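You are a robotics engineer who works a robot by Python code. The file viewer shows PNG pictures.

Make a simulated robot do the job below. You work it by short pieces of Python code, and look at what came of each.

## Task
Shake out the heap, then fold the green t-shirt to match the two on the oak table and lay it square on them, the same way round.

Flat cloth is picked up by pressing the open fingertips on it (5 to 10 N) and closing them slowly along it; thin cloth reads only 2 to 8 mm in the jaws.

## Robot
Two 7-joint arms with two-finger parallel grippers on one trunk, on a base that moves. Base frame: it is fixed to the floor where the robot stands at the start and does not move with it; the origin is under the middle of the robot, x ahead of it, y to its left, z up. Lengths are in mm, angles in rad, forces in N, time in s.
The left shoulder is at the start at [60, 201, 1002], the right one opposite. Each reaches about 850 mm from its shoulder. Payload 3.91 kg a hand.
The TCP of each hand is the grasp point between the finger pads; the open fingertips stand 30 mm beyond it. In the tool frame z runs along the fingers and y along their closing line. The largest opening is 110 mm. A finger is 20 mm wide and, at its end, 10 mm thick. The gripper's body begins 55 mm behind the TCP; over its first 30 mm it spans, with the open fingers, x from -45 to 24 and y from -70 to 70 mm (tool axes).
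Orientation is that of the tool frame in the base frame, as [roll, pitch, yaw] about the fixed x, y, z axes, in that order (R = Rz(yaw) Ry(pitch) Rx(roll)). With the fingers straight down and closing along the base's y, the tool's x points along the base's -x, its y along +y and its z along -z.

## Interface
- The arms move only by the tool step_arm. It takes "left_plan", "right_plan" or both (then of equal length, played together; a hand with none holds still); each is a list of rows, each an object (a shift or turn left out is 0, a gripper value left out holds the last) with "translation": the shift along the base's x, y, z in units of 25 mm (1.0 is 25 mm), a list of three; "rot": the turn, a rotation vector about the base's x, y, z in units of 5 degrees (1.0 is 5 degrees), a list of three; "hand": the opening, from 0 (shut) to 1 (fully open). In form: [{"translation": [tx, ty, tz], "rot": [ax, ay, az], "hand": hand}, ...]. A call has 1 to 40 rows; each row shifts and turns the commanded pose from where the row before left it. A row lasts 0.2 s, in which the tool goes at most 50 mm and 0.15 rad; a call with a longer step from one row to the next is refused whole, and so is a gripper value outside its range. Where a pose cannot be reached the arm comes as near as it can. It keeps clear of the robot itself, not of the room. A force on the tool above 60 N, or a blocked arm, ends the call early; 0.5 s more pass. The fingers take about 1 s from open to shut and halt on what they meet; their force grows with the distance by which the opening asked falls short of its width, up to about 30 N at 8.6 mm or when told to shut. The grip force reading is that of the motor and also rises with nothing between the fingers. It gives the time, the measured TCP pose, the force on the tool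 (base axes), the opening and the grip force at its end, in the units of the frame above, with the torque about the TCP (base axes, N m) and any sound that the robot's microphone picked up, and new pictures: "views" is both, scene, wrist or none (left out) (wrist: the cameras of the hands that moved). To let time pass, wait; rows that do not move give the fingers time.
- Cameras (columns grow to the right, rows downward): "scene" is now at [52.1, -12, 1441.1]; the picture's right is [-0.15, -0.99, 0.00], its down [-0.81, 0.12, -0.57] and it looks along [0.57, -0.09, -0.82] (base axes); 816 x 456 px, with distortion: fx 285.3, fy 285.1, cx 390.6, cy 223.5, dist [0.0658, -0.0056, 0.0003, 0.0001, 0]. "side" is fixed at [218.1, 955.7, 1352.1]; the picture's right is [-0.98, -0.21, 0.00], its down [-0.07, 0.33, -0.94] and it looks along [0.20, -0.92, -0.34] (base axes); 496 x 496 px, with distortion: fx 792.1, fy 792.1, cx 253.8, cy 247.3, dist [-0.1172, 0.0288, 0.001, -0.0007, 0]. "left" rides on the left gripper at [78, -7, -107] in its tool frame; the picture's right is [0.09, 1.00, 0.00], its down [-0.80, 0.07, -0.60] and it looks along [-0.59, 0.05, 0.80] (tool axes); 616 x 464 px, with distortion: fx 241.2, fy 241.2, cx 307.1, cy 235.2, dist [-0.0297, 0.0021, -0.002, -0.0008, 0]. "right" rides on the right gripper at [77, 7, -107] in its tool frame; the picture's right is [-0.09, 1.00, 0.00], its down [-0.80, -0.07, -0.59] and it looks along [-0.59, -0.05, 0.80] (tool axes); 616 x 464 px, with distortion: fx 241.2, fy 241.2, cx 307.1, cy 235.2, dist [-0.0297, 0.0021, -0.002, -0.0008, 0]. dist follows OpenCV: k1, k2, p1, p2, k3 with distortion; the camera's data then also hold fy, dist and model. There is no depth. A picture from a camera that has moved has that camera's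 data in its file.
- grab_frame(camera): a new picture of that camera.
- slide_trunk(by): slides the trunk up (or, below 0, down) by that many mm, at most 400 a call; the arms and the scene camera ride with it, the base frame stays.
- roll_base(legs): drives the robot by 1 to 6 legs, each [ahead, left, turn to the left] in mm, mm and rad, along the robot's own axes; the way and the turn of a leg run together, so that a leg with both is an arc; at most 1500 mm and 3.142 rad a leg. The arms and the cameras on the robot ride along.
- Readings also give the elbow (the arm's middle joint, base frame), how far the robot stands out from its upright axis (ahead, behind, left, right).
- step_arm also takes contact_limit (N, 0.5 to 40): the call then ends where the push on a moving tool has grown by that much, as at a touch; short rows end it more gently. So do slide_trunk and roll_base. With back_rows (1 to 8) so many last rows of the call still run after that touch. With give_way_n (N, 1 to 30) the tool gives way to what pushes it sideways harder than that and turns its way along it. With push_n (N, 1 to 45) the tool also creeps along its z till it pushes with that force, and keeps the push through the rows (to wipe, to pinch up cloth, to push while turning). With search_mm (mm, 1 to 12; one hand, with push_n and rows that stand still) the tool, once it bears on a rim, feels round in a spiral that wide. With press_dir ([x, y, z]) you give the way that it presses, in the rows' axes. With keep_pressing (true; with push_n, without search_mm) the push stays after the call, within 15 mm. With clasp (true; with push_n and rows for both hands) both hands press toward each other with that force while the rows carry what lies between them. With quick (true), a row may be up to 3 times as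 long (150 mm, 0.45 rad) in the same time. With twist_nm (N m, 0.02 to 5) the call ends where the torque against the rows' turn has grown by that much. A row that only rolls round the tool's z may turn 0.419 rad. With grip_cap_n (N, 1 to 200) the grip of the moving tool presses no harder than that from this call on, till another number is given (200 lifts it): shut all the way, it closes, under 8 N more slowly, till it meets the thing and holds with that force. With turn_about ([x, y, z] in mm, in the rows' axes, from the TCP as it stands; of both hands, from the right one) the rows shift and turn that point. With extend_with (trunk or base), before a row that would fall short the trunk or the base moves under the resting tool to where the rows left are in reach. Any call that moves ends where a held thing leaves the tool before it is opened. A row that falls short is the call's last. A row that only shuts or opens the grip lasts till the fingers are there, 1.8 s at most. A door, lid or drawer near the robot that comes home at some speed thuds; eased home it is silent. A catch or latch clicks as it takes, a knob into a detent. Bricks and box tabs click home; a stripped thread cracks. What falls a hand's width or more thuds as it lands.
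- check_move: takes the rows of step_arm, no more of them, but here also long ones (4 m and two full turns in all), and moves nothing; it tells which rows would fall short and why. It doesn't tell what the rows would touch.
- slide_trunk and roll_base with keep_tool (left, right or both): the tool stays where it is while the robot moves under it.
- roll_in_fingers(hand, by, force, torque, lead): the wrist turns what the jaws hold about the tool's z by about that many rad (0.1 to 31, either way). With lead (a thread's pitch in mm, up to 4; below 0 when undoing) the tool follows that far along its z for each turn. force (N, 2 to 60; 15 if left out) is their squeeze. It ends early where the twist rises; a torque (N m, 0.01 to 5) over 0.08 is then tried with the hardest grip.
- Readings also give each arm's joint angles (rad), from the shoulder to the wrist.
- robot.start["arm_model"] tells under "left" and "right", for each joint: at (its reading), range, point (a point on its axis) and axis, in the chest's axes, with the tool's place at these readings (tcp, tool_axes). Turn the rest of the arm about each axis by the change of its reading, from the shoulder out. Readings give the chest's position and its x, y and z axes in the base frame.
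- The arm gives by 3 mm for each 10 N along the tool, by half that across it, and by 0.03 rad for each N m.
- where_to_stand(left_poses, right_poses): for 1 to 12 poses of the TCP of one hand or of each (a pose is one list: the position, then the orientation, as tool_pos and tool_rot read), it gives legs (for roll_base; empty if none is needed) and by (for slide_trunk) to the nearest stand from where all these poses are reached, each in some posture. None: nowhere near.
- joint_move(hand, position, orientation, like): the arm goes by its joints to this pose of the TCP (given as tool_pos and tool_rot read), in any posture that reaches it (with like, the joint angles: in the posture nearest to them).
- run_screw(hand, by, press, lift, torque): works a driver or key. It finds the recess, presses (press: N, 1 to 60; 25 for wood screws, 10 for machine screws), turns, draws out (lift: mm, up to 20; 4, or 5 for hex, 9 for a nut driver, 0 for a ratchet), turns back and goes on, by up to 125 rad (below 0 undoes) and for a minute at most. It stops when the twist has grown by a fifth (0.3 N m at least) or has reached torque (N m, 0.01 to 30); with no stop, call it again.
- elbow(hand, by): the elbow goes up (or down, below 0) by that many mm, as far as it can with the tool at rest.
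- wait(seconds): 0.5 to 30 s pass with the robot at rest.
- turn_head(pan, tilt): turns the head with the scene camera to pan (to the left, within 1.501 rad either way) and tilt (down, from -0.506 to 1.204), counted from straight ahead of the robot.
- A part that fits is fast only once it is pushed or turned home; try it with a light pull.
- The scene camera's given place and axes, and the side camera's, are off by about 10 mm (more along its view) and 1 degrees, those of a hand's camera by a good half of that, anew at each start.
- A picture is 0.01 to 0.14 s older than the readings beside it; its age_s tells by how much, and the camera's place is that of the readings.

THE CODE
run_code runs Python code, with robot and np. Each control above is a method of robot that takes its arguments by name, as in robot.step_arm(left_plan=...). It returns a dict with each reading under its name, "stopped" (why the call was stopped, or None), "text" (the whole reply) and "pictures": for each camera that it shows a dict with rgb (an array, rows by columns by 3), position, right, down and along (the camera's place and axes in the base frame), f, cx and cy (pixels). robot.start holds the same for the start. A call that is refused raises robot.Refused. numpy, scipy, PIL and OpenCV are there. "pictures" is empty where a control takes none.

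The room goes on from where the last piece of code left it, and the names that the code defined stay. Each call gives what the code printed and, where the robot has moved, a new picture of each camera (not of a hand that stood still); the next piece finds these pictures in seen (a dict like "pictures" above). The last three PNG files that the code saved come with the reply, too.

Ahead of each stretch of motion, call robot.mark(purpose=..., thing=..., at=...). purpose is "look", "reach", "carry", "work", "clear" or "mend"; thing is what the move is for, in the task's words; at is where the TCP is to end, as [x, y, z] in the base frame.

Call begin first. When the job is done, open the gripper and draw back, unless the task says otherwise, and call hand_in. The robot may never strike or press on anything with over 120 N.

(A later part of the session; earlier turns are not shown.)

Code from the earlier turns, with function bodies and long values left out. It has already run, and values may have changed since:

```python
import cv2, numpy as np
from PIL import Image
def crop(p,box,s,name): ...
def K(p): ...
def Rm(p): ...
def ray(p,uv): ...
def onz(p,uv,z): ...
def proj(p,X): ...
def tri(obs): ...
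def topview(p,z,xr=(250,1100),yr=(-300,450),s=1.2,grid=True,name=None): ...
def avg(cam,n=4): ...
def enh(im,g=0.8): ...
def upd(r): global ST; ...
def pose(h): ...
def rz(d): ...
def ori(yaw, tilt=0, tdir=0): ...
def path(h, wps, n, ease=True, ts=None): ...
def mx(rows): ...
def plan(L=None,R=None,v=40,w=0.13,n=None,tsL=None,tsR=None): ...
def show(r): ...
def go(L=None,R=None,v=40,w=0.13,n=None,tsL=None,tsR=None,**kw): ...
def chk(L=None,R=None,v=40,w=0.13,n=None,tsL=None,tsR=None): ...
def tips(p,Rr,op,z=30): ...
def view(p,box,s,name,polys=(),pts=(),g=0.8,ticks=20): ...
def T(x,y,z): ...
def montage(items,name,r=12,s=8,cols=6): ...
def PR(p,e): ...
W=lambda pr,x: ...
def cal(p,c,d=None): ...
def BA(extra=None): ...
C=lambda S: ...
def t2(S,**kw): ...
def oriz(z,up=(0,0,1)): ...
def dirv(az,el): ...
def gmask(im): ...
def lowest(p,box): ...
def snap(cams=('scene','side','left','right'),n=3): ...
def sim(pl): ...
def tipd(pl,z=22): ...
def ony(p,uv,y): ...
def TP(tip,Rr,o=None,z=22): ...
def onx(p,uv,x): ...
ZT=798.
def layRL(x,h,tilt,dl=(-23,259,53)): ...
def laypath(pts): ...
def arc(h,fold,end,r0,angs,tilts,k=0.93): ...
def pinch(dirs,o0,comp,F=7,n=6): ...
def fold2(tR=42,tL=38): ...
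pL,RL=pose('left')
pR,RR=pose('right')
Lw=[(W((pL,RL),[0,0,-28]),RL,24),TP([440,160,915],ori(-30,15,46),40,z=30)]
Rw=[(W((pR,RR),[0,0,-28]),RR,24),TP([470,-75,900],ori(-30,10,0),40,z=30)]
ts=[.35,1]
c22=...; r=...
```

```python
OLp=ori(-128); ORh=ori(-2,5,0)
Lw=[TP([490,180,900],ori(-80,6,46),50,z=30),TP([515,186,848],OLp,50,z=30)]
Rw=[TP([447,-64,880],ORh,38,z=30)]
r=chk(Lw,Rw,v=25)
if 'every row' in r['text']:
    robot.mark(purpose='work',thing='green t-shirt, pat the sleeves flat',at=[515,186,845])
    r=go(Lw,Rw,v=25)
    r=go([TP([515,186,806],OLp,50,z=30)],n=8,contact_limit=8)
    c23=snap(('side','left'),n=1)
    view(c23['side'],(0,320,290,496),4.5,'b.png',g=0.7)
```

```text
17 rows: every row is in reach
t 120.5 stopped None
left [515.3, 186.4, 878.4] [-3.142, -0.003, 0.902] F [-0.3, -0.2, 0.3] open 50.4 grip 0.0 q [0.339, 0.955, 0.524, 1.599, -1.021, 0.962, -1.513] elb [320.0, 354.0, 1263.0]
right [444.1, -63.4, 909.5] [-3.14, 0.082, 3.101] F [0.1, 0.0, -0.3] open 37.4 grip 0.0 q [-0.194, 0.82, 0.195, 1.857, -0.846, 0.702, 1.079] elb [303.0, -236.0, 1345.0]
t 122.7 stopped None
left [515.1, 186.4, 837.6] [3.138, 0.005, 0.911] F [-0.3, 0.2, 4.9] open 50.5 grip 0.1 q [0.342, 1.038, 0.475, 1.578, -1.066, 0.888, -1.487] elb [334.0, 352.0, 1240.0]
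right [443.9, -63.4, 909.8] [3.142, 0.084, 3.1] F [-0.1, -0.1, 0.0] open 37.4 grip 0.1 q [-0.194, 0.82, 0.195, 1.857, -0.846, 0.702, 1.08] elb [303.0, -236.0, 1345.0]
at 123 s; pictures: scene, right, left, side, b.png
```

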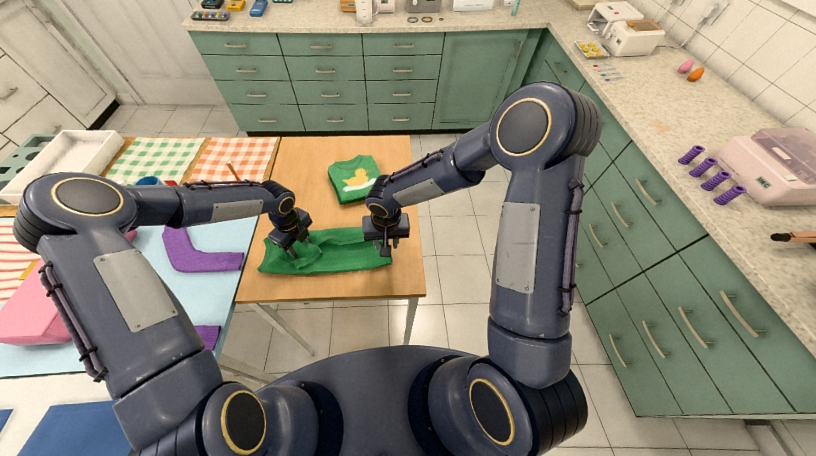

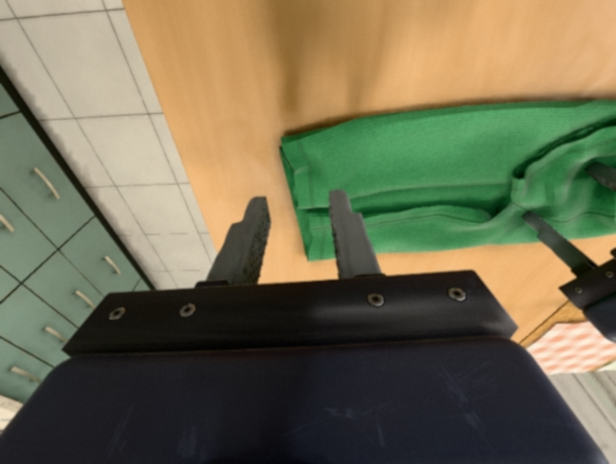

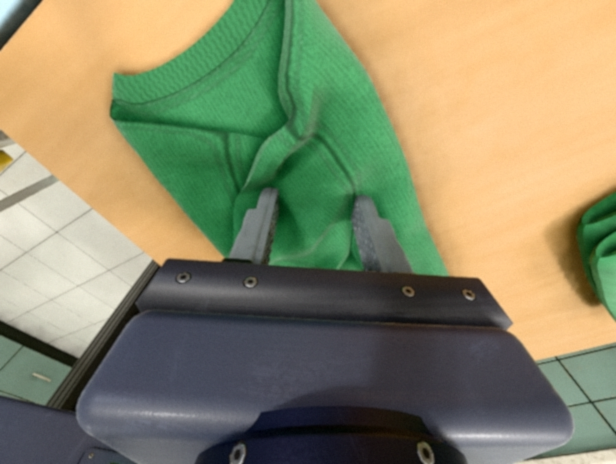

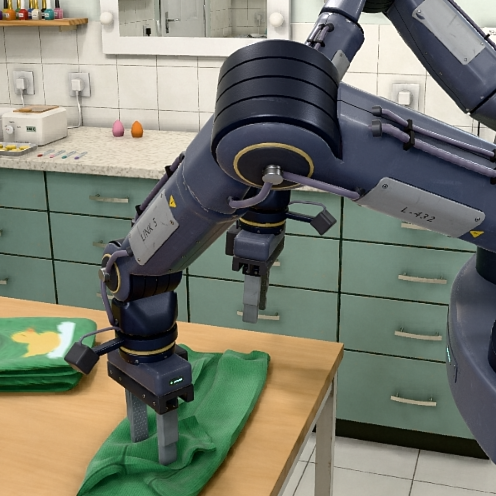

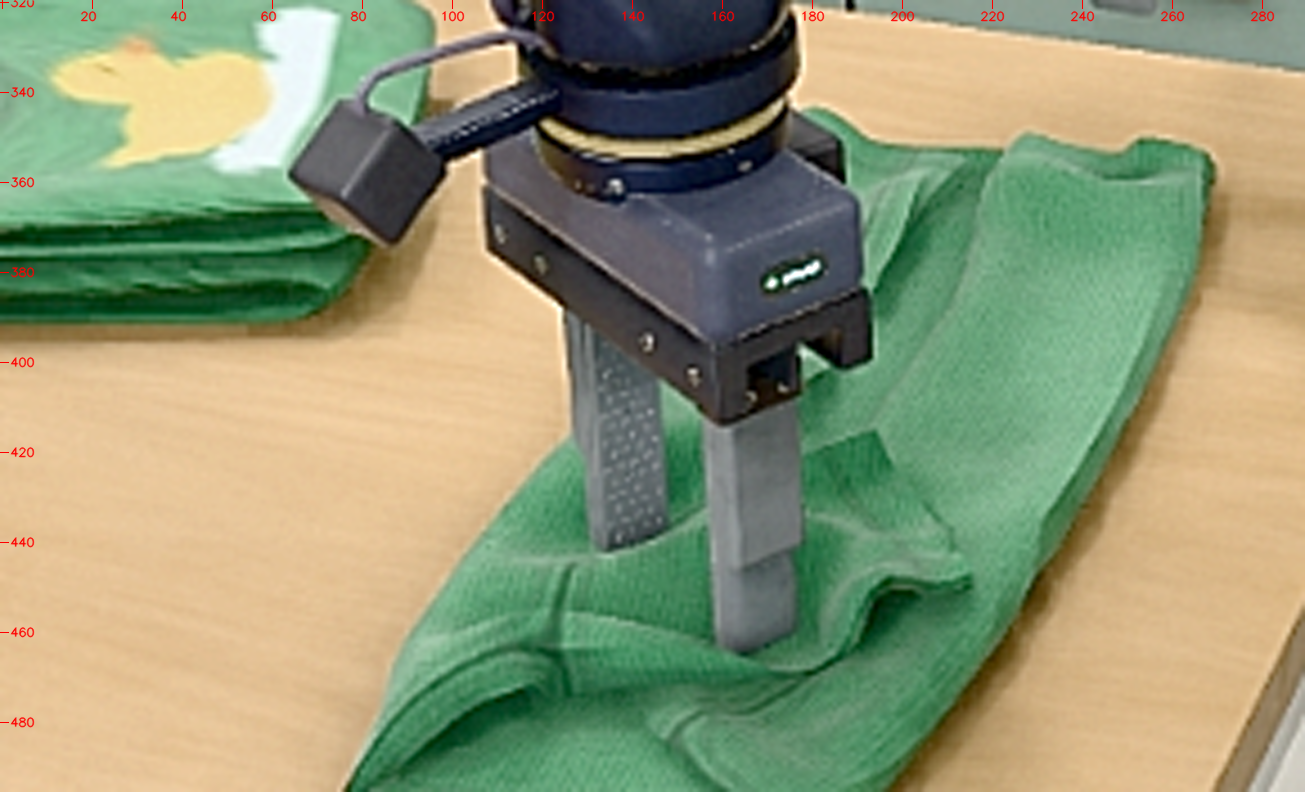

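```python
OLh=ori(-180,5,180)
Lw=[TP([517,180,850],ori(-131),38,z=30),TP([545,60,880],ori(-160,3,180),38,z=30),TP([551,-66,850],OLh,38,z=30)]
Rw=[TP([446,-66,850],ORh,38,z=30)]
r=chk(Lw,Rw,v=30)
if 'every row' in r['text']:
    robot.mark(purpose='reach',thing='green t-shirt, both hem corners',at=[553,-66,835])
    r=go(Lw,Rw,v=30)
    c24=snap(n=2)
    a=view(c24['left'],(160,60,460,270),2.6,None,g=0.7,polys=tips(*TP([551,-66,805],OLh,z=30)[:2],38))
    b=view(c24['right'],(160,60,460,270),2.6,None,g=0.7,polys=tips(*TP([446,-66,805],ORh,z=30)[:2],38))
    Image.fromarray(np.hstack([a,b])).save('a.png')
    view(c24['side'],(0,320,290,496),4.5,'b.png',g=0.7)
    topview(c24['scene'],ZT+12,xr=(350,700),yr=(-120,340),s=2.5,name='c.png');
```

```text
15 rows: every row is in reach
t 126.7 stopped None
left [553.6, -67.5, 877.1] [-3.138, 0.089, -0.002] F [-0.4, 0.0, 0.0] open 38.1 grip 0.1 q [-0.157, 1.419, 0.682, 0.962, -1.014, 1.323, -2.238] elb [390.0, 170.0, 1176.0]
right [443.2, -67.2, 879.7] [3.136, 0.089, 3.108] F [0.1, -0.4, -0.2] open 37.4 grip 0.1 q [-0.187, 0.88, 0.162, 1.869, -0.922, 0.623, 1.129] elb [316.0, -230.0, 1330.0]
at 127 s; pictures: scene, right, left, side, a.png, b.png, c.png
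```

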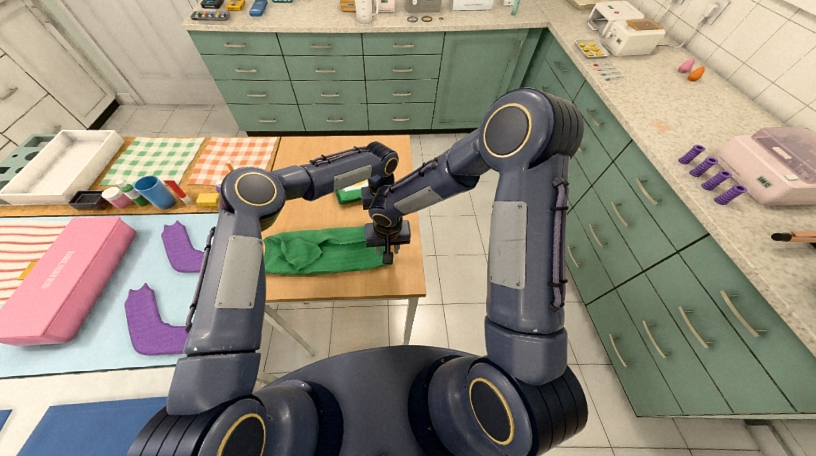

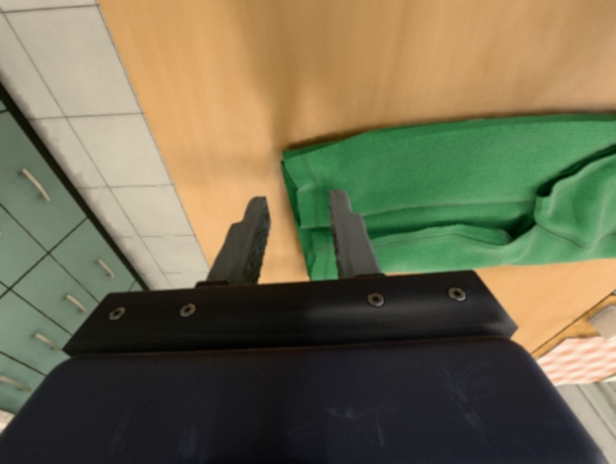

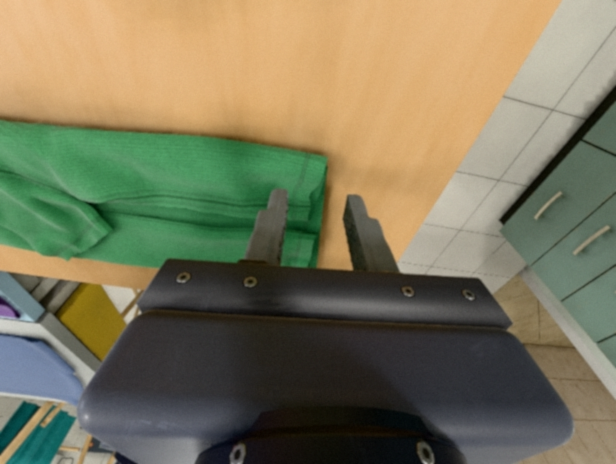

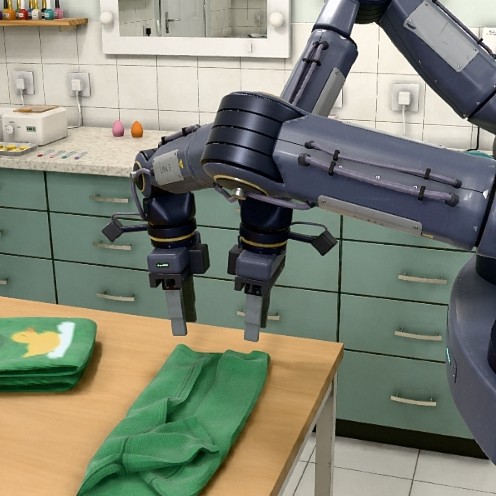

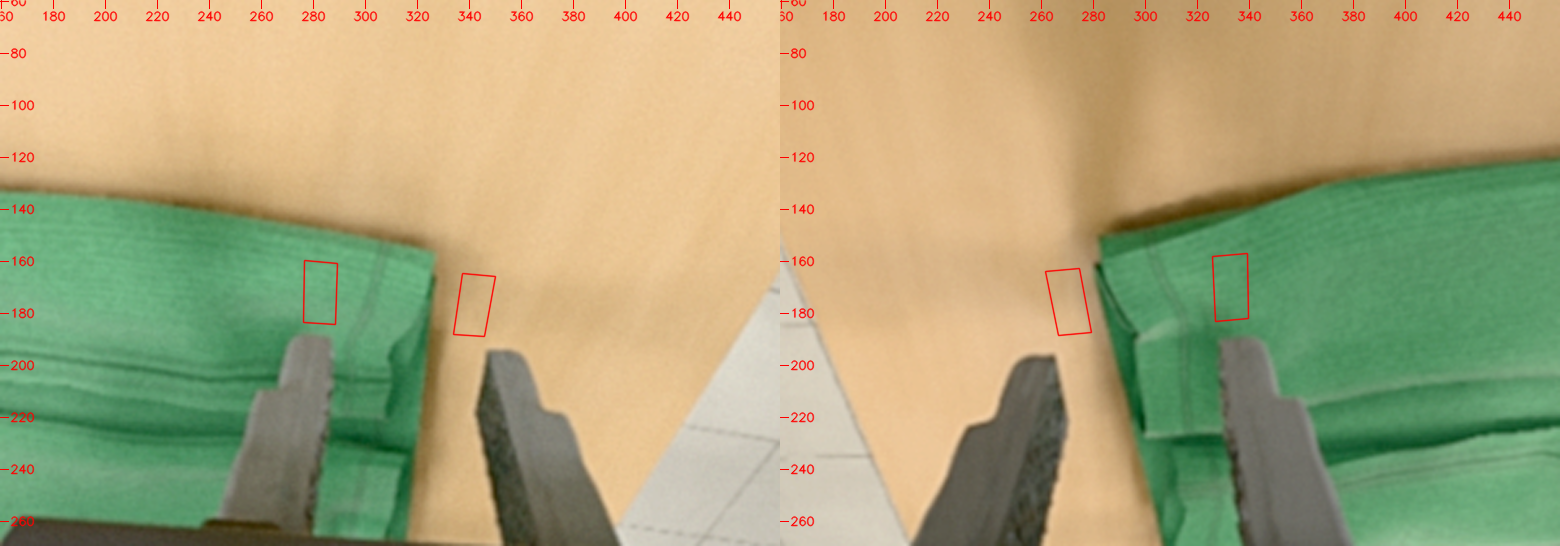

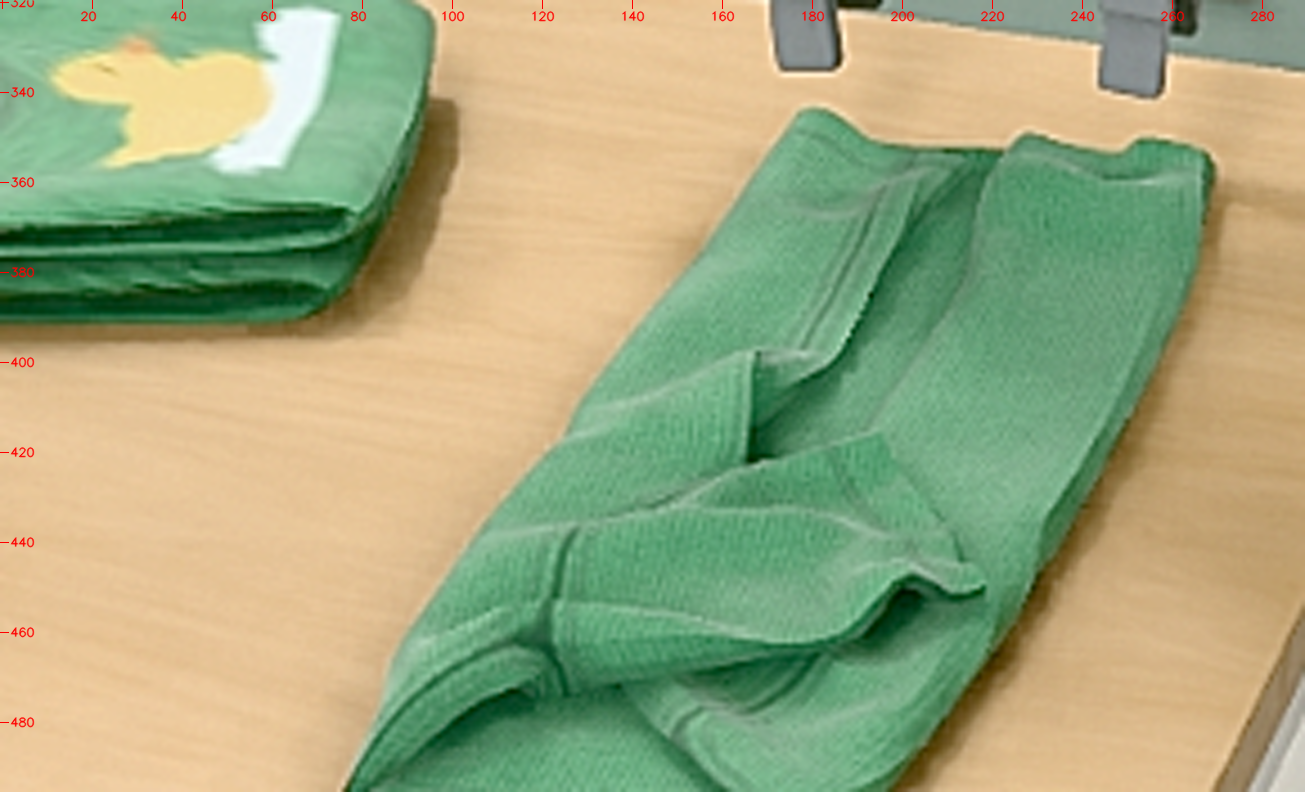

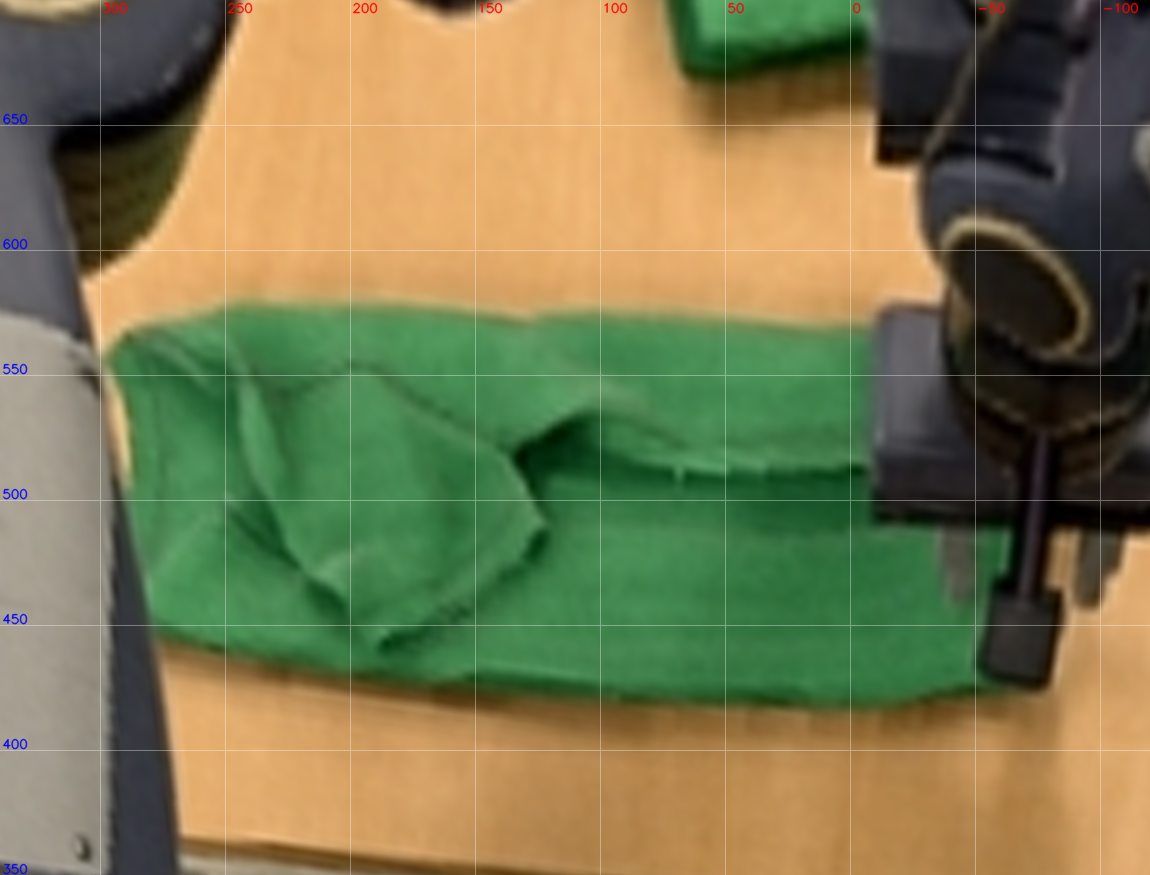

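```python
def ori2(yaw,tx,ty):
    # fingers lean by tx deg toward +x and ty deg toward +y
    return ori(yaw,np.hypot(tx,ty),np.degrees(np.arctan2(ty,tx)))
def half(y0=-50,y1=260,tend=12):
    pts=[(y0+14,850,8),(y0+62,905,14),(105,935,2),(195,915,-7),(245,865,-tend*.9),(y1,832,-tend)]
    Lw=[];Rw=[]
    for y,z,t in pts:
        s=(y-y0)/(y1-y0)
        Lw.append(TP([551+9*s,y-3*s,z],ori2(-180-1*s,-5,t),0,z=30));Rw.append(TP([446+9*s,y,z],ori2(-2,5,t),0,z=30))
    return Lw,Rw,[.12,.3,.53,.75,.91,1]
Lw,Rw,ts=half(); r=chk(Lw,Rw,v=25,tsL=ts,tsR=ts)
if 'every row' in r['text']:
    r=go([TP([551,-67.5,812],OLh,38,z=30)],[TP([446,-68,812],ORh,38,z=30)],v=15)
    rows=[{'hand':38/110}]*4
    r=upd(robot.step_arm(left_plan=rows,right_plan=rows,push_n=8,keep_pressing=True)); show(r)
    print(W(pose('left'),[0,0,30]),W(pose('right'),[0,0,30]))
    r=pinch({'left':[0,1,0],'right':[0,1,0]},38,16,F=8)
    c25=snap(n=1)
    a=view(c25['left'],(200,100,420,270),3.5,None,g=0.7);b=view(c25['right'],(200,100,420,270),3.5,None,g=0.7)
    Image.fromarray(np.hstack([a,b])).save('a.png')
    view(c25['side'],(0,320,290,496),4.5,'b.png',g=0.7)
    print(W(pose('left'),[0,0,30]),W(pose('right'),[0,0,30]))
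```

```text
23 rows: every row is in reach
t 128.2 stopped None
left [553.9, -66.6, 842.3] [-3.138, 0.082, 0.007] F [-0.2, -0.1, 0.3] open 38.1 grip 0.0 q [-0.147, 1.473, 0.651, 0.953, -1.033, 1.26, -2.231] elb [393.0, 167.0, 1159.0]
right [443.8, -68.1, 841.8] [3.136, 0.089, 3.108] F [0.0, 0.0, 0.2] open 37.4 grip 0.1 q [-0.204, 0.974, 0.094, 1.85, -0.983, 0.534, 1.183] elb [334.0, -214.0, 1309.0]
t 129.5 stopped None
left [552.9, -66.9, 833.6] [-3.135, 0.08, 0.007] F [-1.3, 0.6, 8.8] open 38.2 grip 0.5 q [-0.147, 1.489, 0.641, 0.946, -1.038, 1.248, -2.229] elb [393.0, 164.0, 1154.0]
right [444.2, -68.2, 834.3] [3.135, 0.091, 3.108] F [-0.2, -0.5, 6.8] open 37.4 grip 0.1 q [-0.204, 0.995, 0.08, 1.841, -0.993, 0.513, 1.19] elb [338.0, -211.0, 1304.0]
[550.50128558 -66.71900825 803.69659867] [446.93127905 -68.09389562 804.42477855]
t 131.3 stopped None
left [552.5, -52.5, 833.8] [3.138, 0.079, 0.0] F [0.0, -2.2, 8.2] open 3.7 grip 30.0 q [-0.11, 1.459, 0.637, 1.0, -1.04, 1.223, -2.238] elb [394.0, 180.0, 1159.0]
right [445.4, -52.8, 834.4] [3.136, 0.089, 3.109] F [0.1, -2.4, 7.7] open 3.3 grip 30.0 q [-0.236, 1.016, 0.089, 1.815, -0.976, 0.534, 1.206] elb [339.0, -200.0, 1301.0]
[550.1324797  -52.60777938 803.89375933] [448.07048611 -52.71920117 804.5192039 ]
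at 131 s; pictures: scene, right, left, side, a.png, b.png
```

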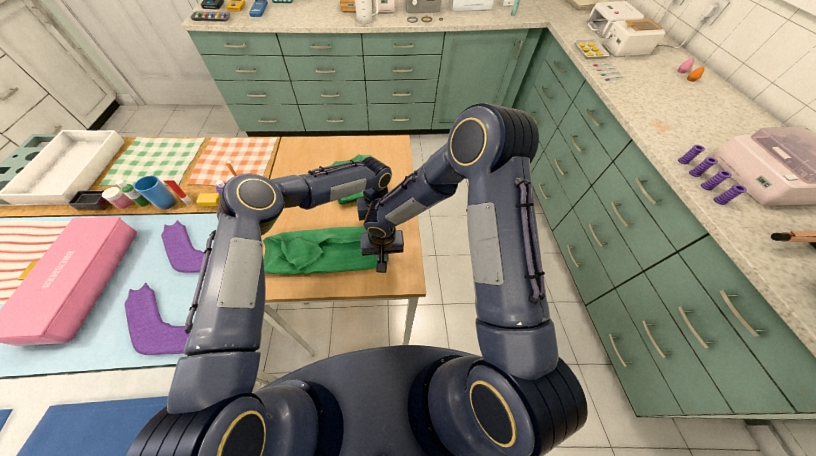

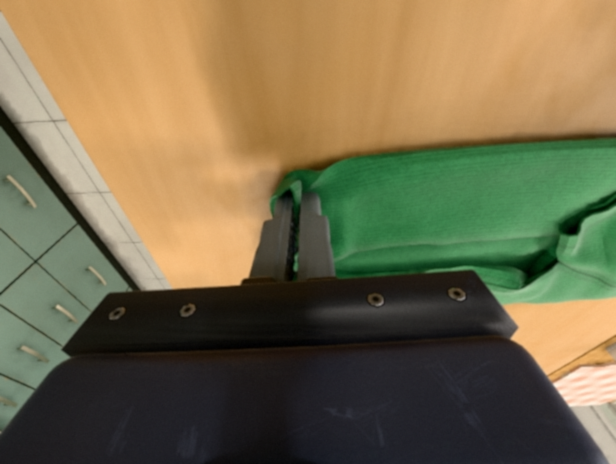

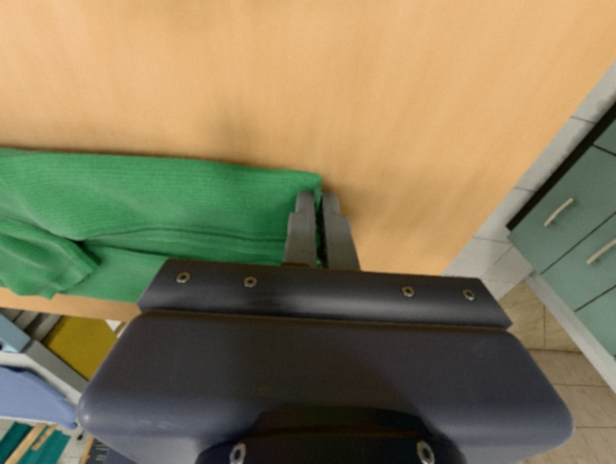

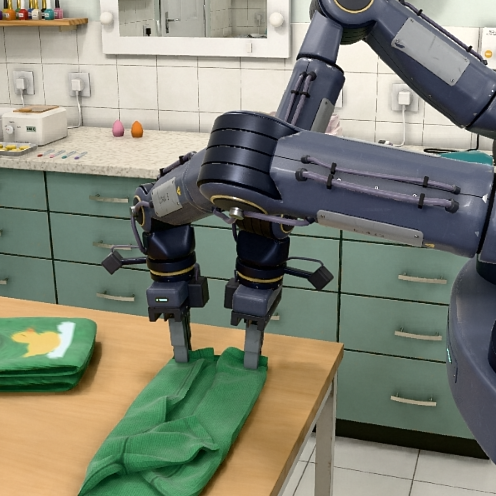

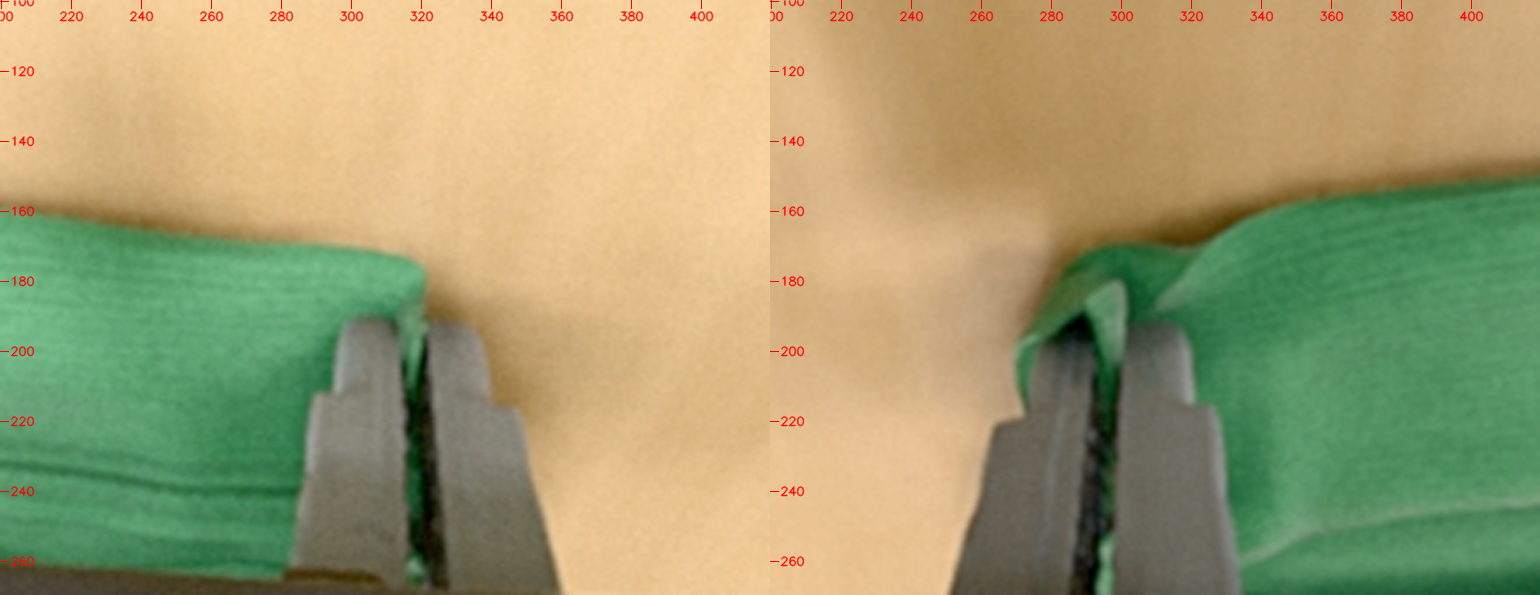

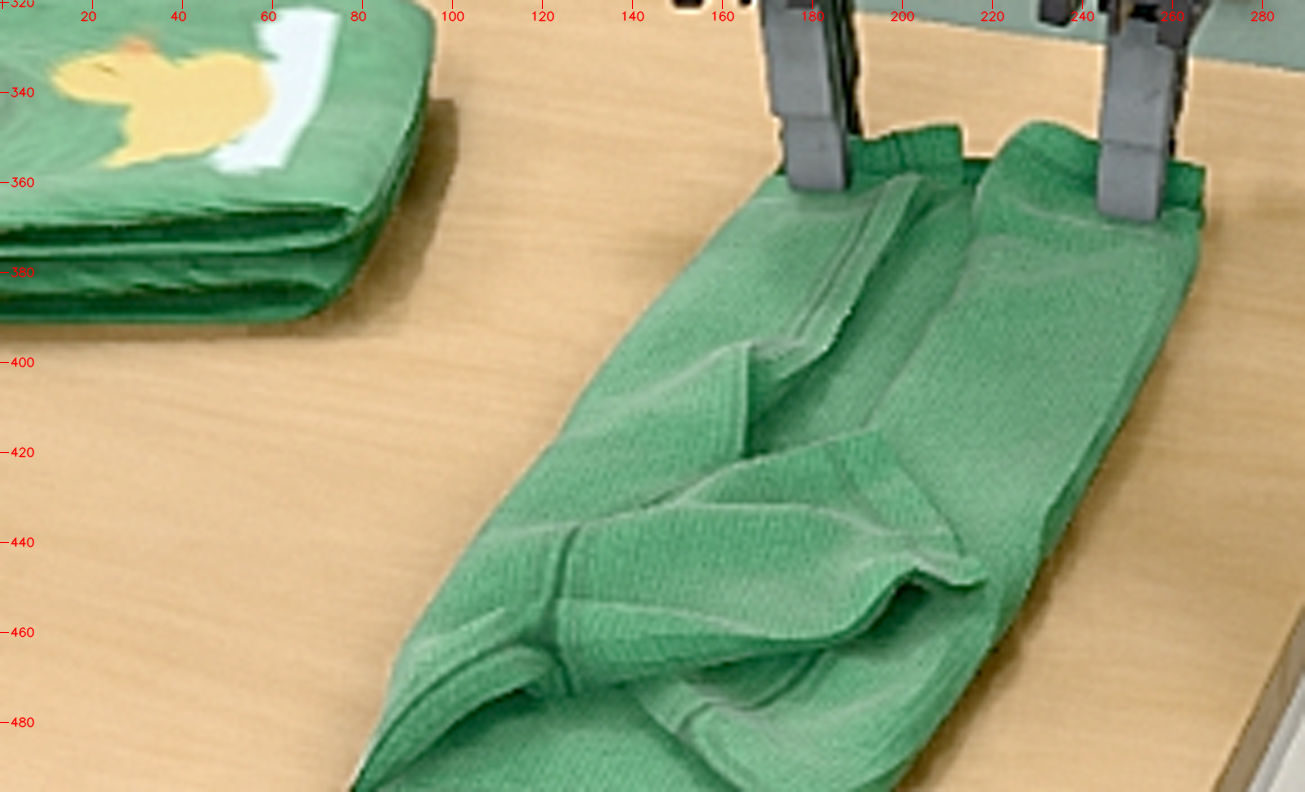

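```python
Lw,Rw,ts=half(y0=-52)
Lw,Rw,ts=Lw[:5],Rw[:5],[t/ts[4] for t in ts[:5]]
robot.mark(purpose='work',thing='green t-shirt, fold it in half',at=[455,265,862])
r=go(Lw,Rw,v=24,tsL=ts,tsR=ts)
c26=snap(n=2)
Image.fromarray(np.hstack([topview(c26['left'],ZT+8,xr=(380,680),yr=(60,340),s=2.5),topview(c26['right'],ZT+8,xr=(380,680),yr=(60,340),s=2.5)])).save('a.png')
view(c26['side'],(0,320,290,496),4.5,'b.png',g=0.7);
```

```text
t 137.2 stopped None
left [561.8, 250.5, 890.5] [2.95, 0.089, -0.026] F [-0.6, -0.3, 0.3] open 3.7 grip 29.9 q [0.515, 1.047, 0.648, 1.26, -0.801, 1.171, -2.862] elb [315.1, 395.0, 1221.0]
right [451.1, 252.6, 892.1] [-2.955, 0.089, 3.114] F [0.0, -0.1, -0.3] open 3.3 grip 29.7 q [-0.799, 1.574, 0.271, 0.653, -0.698, 1.377, 1.171] elb [296.0, 27.0, 1194.0]
at 137 s; pictures: scene, right, left, side, a.png, b.png
```

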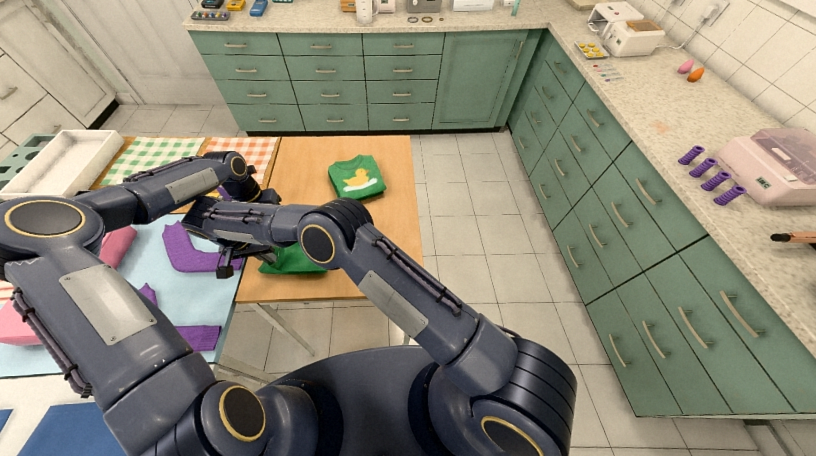

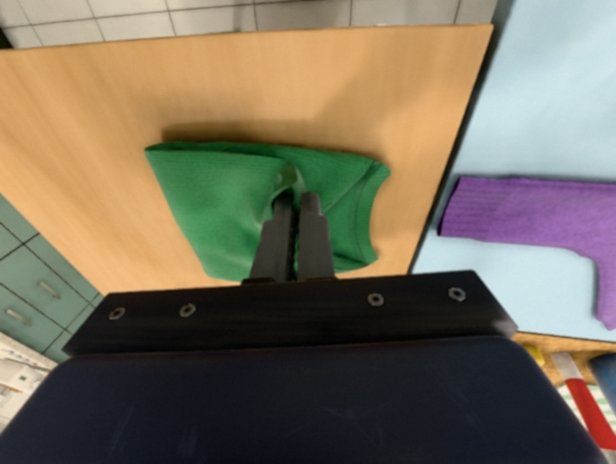

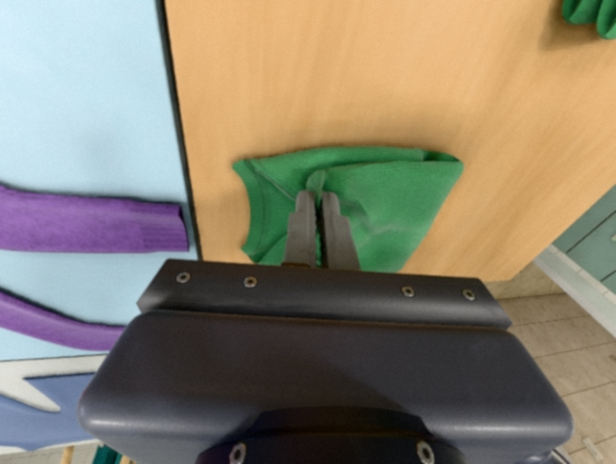

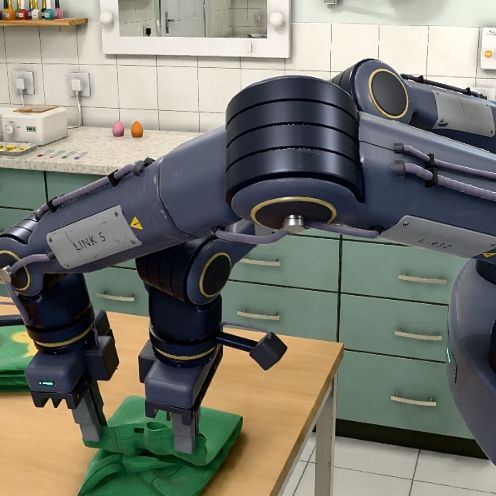

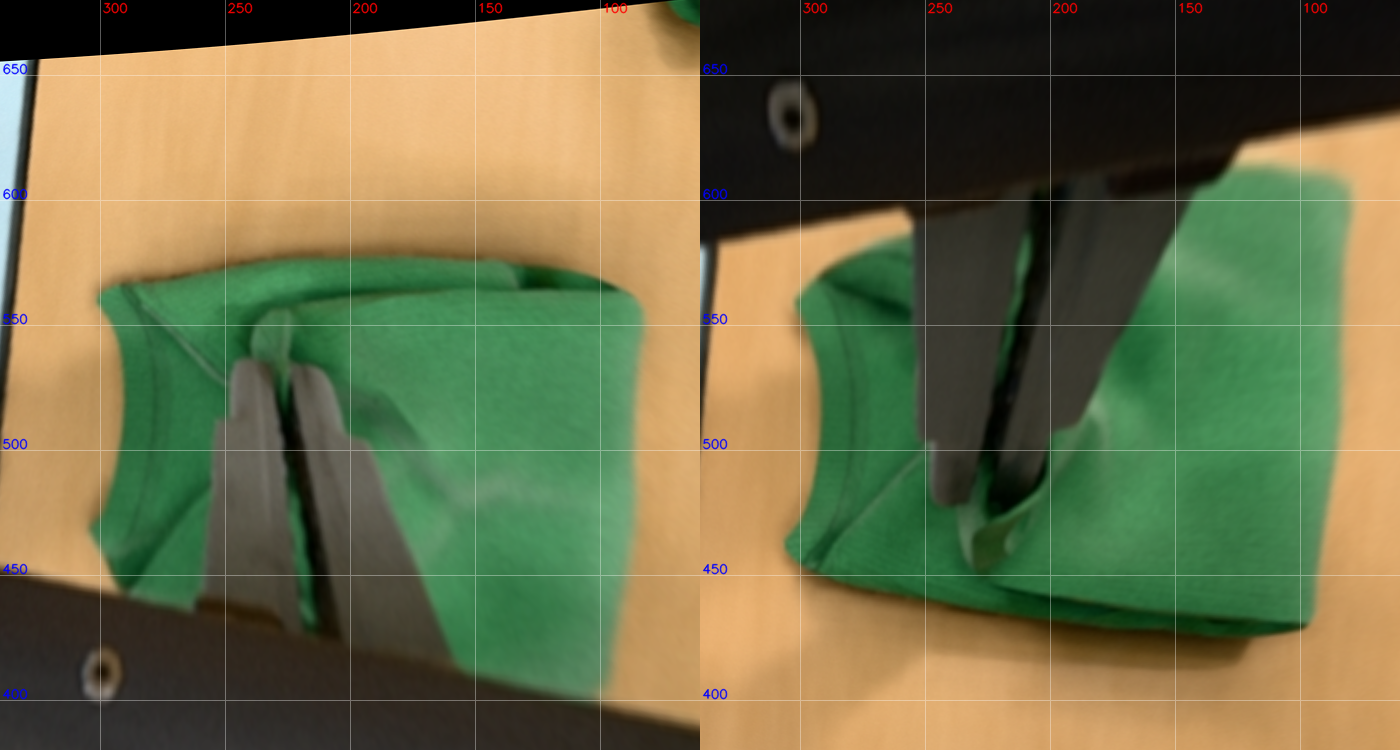

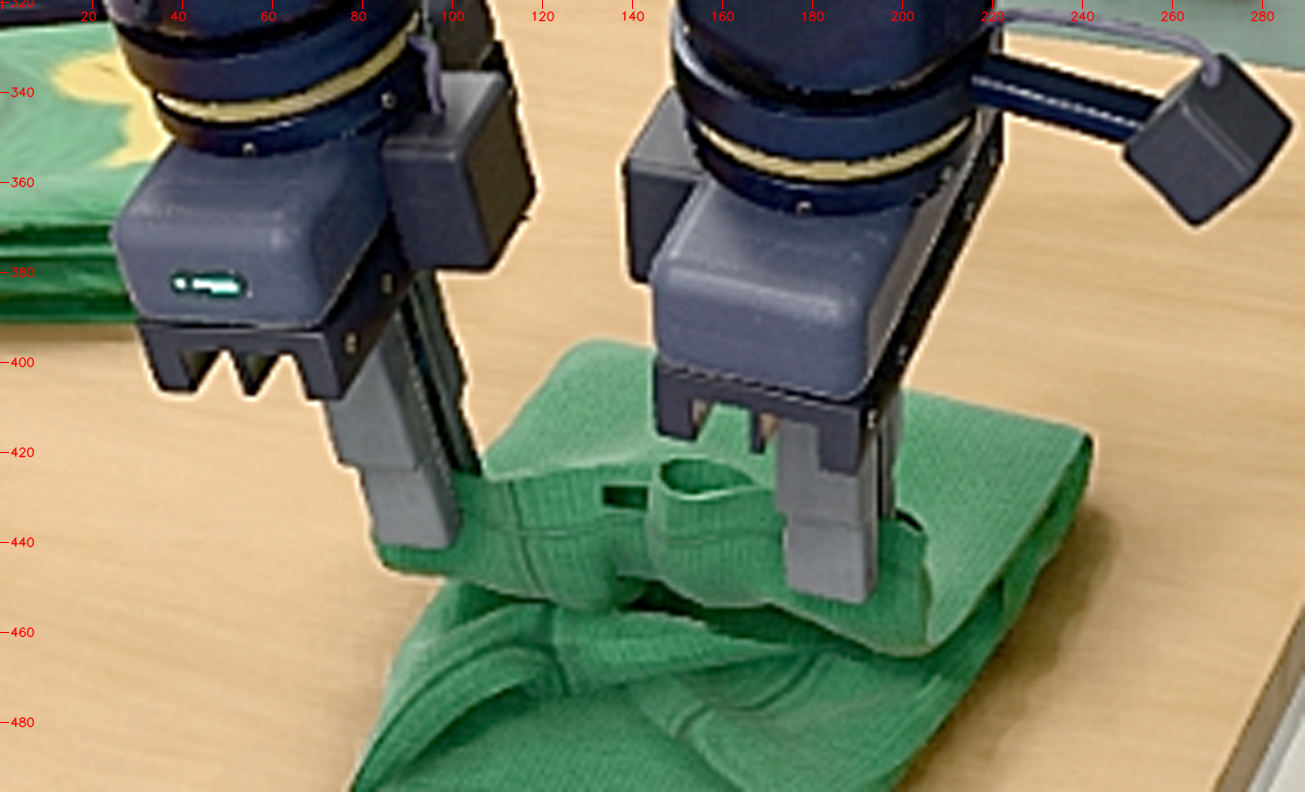

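```python
print('near fold',t2(c26,right=(145,150),side=(242,417)),'far fold',t2(c26,left=(463,164),side=(126,397)))
print('collar near',t2(c26,right=(391,172),left=(241,248)),'collar far',t2(c26,right=(379,259),left=(232,165)))
for z in (815,825,835): print(z,onz(c26['right'],(145,150),z).round(),onz(c26['left'],(463,164),z).round())
```

```text
near fold (array([424.3, 112.4, 819.4]), [1.5, 1.5]) far fold (array([573.3, 112.6, 829.9]), [1.2, 1.2])
collar near (array([464.3, 305.9, 801.8]), [1.6, 1.6]) collar far (array([561.2, 302.3, 805.3]), [1.3, 1.3])
815 [427. 107. 815.] [565.  95. 815.]
825 [424. 118. 825.] [570. 106. 825.]
835 [421. 128. 835.] [575. 116. 835.]
at 137 s; pictures: none, as the robot has not moved
```

```python
Lw=[TP([560,261,836],ori2(-180,-5,-14),0,z=30)];Rw=[TP([455,264,834],ori2(-2,5,-12),0,z=30)]
r=chk(Lw,Rw,n=4)
if 'every row' in r['text']:
    r=go(Lw,Rw,n=4)
    c27=snap(n=1)
    print('near',onz(c27['right'],(145,150),820).round())
    Image.fromarray(np.hstack([topview(c27['left'],822,xr=(380,680),yr=(60,340),s=2.5),topview(c27['right'],822,xr=(380,680),yr=(60,340),s=2.5)])).save('a.png')
    view(c27['side'],(0,320,290,496),4.5,'b.png',g=0.7);
```

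```text
4 rows: every row is in reach
t 138.8 stopped None
left [562.9, 268.3, 865.1] [2.897, 0.087, -0.007] F [-0.6, 0.0, 0.5] open 3.7 grip 30.4 q [0.574, 1.096, 0.654, 1.223, -0.784, 1.14, -2.925] elb [312.0, 408.0, 1201.0]
right [452.0, 270.4, 862.6] [-2.929, 0.096, 3.115] F [0.1, -0.1, 0.3] open 3.3 grip 30.4 q [-0.843, 1.73, 0.26, 0.424, -0.695, 1.445, 1.126] elb [282.0, 51.0, 1147.0]
near [418. 158. 820.]
at 139 s; pictures: scene, right, left, side, a.png, b.png
```

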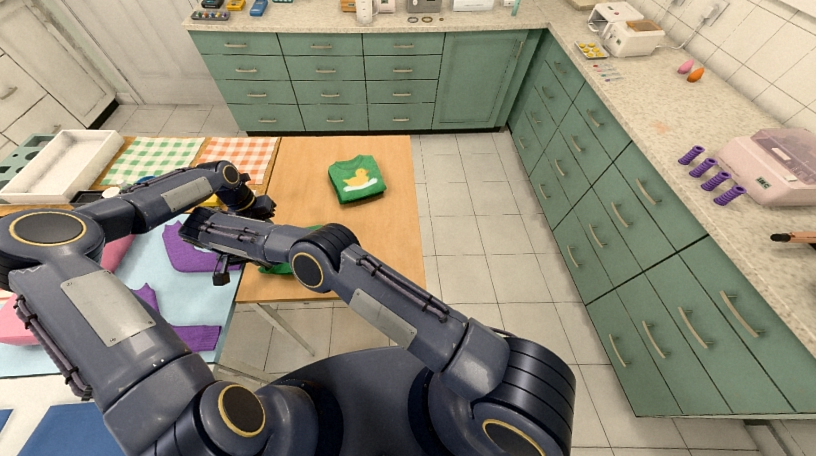

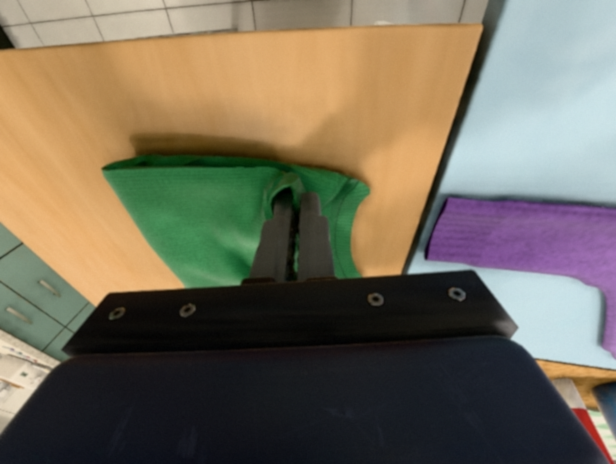

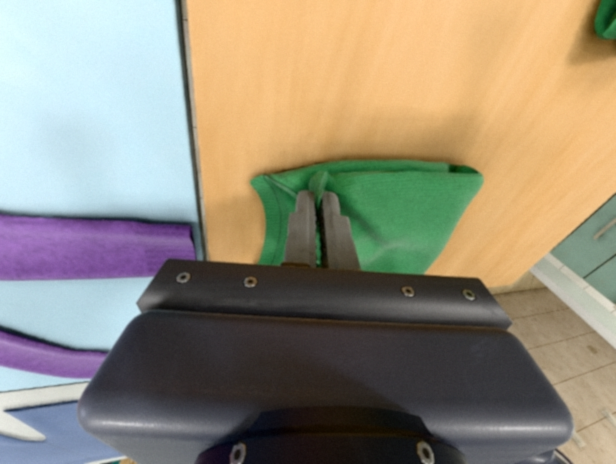

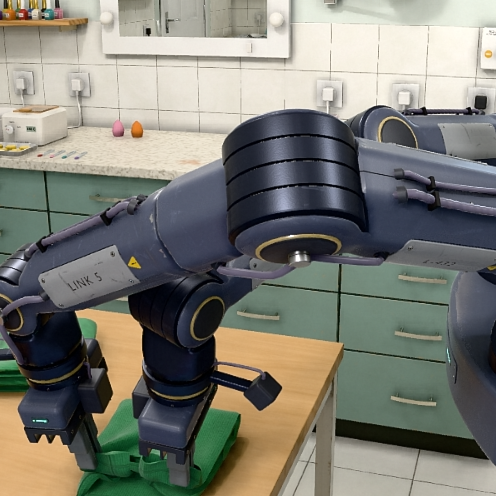

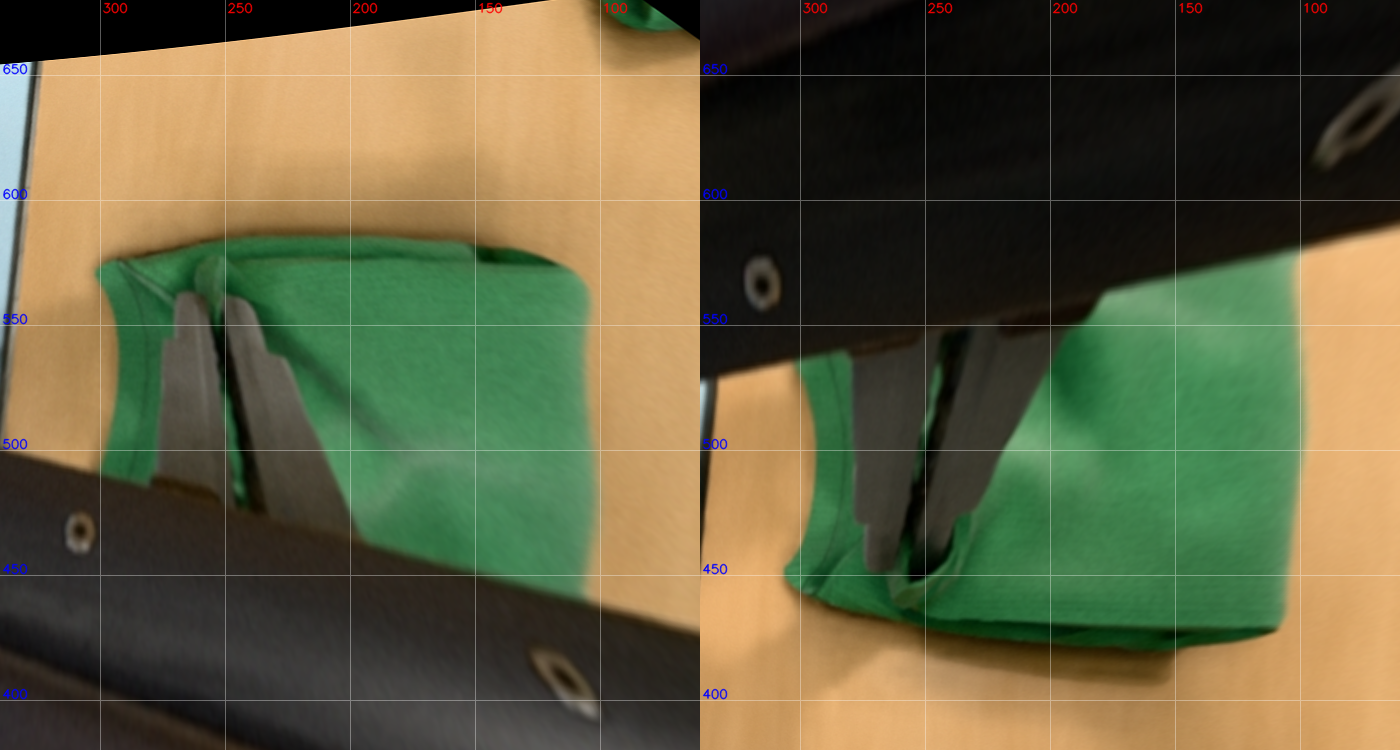

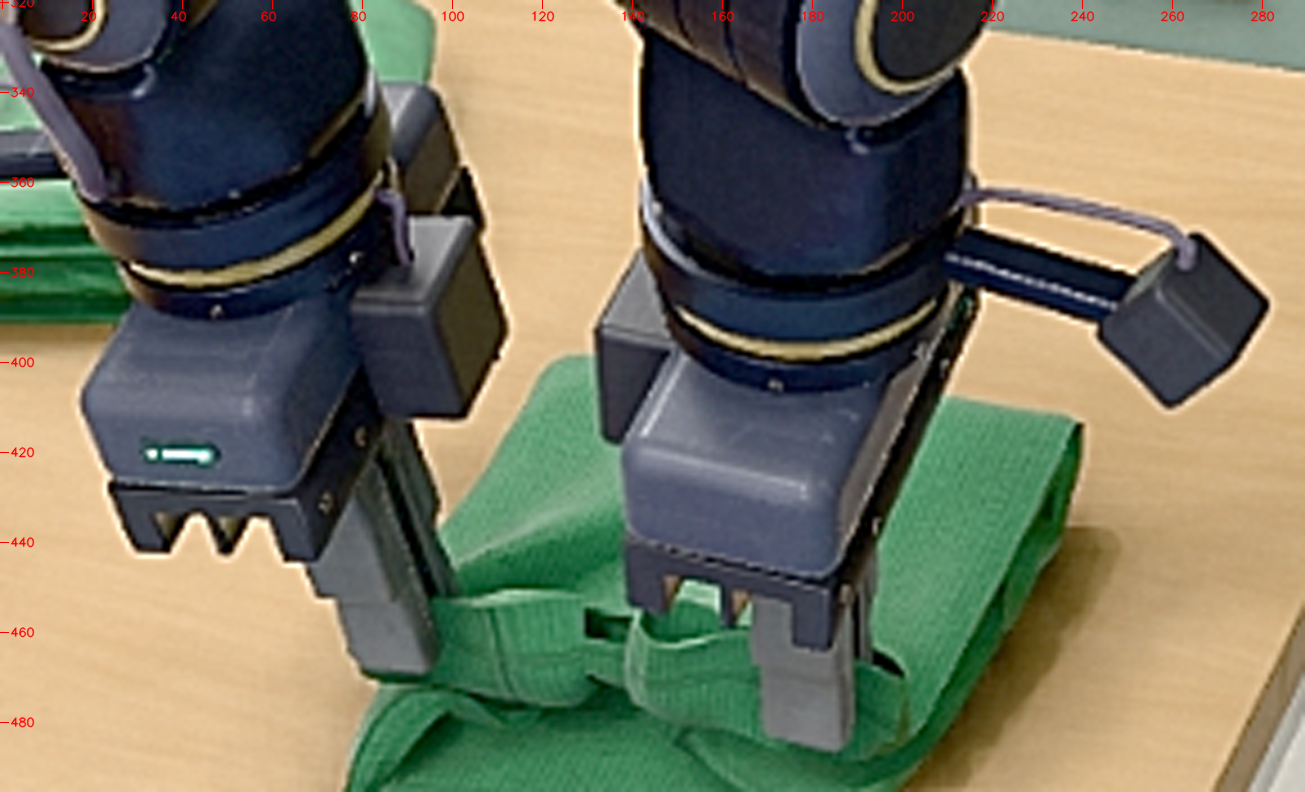

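```python
OLf=ori2(-180,-5,0); ORf=ori2(-1,5,0)
Lw=[TP([560,275,848],ori2(-180,-5,-11),18,z=30),TP([560,284,872],ori2(-180,-5,-7),18,z=30),TP([558,220,895],ori2(-180,-5,-3),44,z=30),TP([554,118,868],OLf,44,z=30)]
Rw=[TP([455,278,846],ori2(-2,5,-8),16,z=30),TP([455,287,872],ori2(-2,5,-4),16,z=30),TP([452,220,895],ori2(-2,5,-2),44,z=30),TP([447,118,868],ORf,44,z=30)]
ts=[.14,.32,.6,1]
r=chk(Lw,Rw,v=24,tsL=ts,tsR=ts)
if 'every row' in r['text']:
    robot.mark(purpose='clear',thing='green t-shirt, hem',at=Lw[1][0].tolist())
    r=upd(robot.step_arm(left_plan=[{'hand':18/110}],right_plan=[{'hand':16/110}]))
    robot.mark(purpose='reach',thing='folded green t-shirt, its fold edge',at=[556,118,840])
    r=go(Lw,Rw,v=24,tsL=ts,tsR=ts)
    c28=snap(n=2)
    Image.fromarray(np.hstack([topview(c28['left'],822,xr=(380,680),yr=(60,340),s=2.5),topview(c28['right'],822,xr=(380,680),yr=(60,340),s=2.5)])).save('a.png')
    view(c28['side'],(0,320,290,496),4.5,'b.png',g=0.7);
```

```text
17 rows: every row is in reach
t 148.4 stopped None
left [556.1, 117.5, 897.6] [-3.142, 0.086, 0.002] F [-0.2, 0.2, 0.2] open 43.7 grip 0.1 q [0.093, 1.068, 0.424, 1.3, -0.794, 1.129, -2.508] elb [355.0, 283.0, 1256.0]
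right [443.9, 117.9, 898.3] [3.136, 0.093, 3.122] F [-0.1, -0.3, -0.2] open 44.3 grip 0.0 q [-0.508, 1.136, 0.269, 1.473, -0.798, 0.867, 1.269] elb [328.0, -110.0, 1297.0]
at 148 s; pictures: scene, right, left, side, a.png, b.png
```

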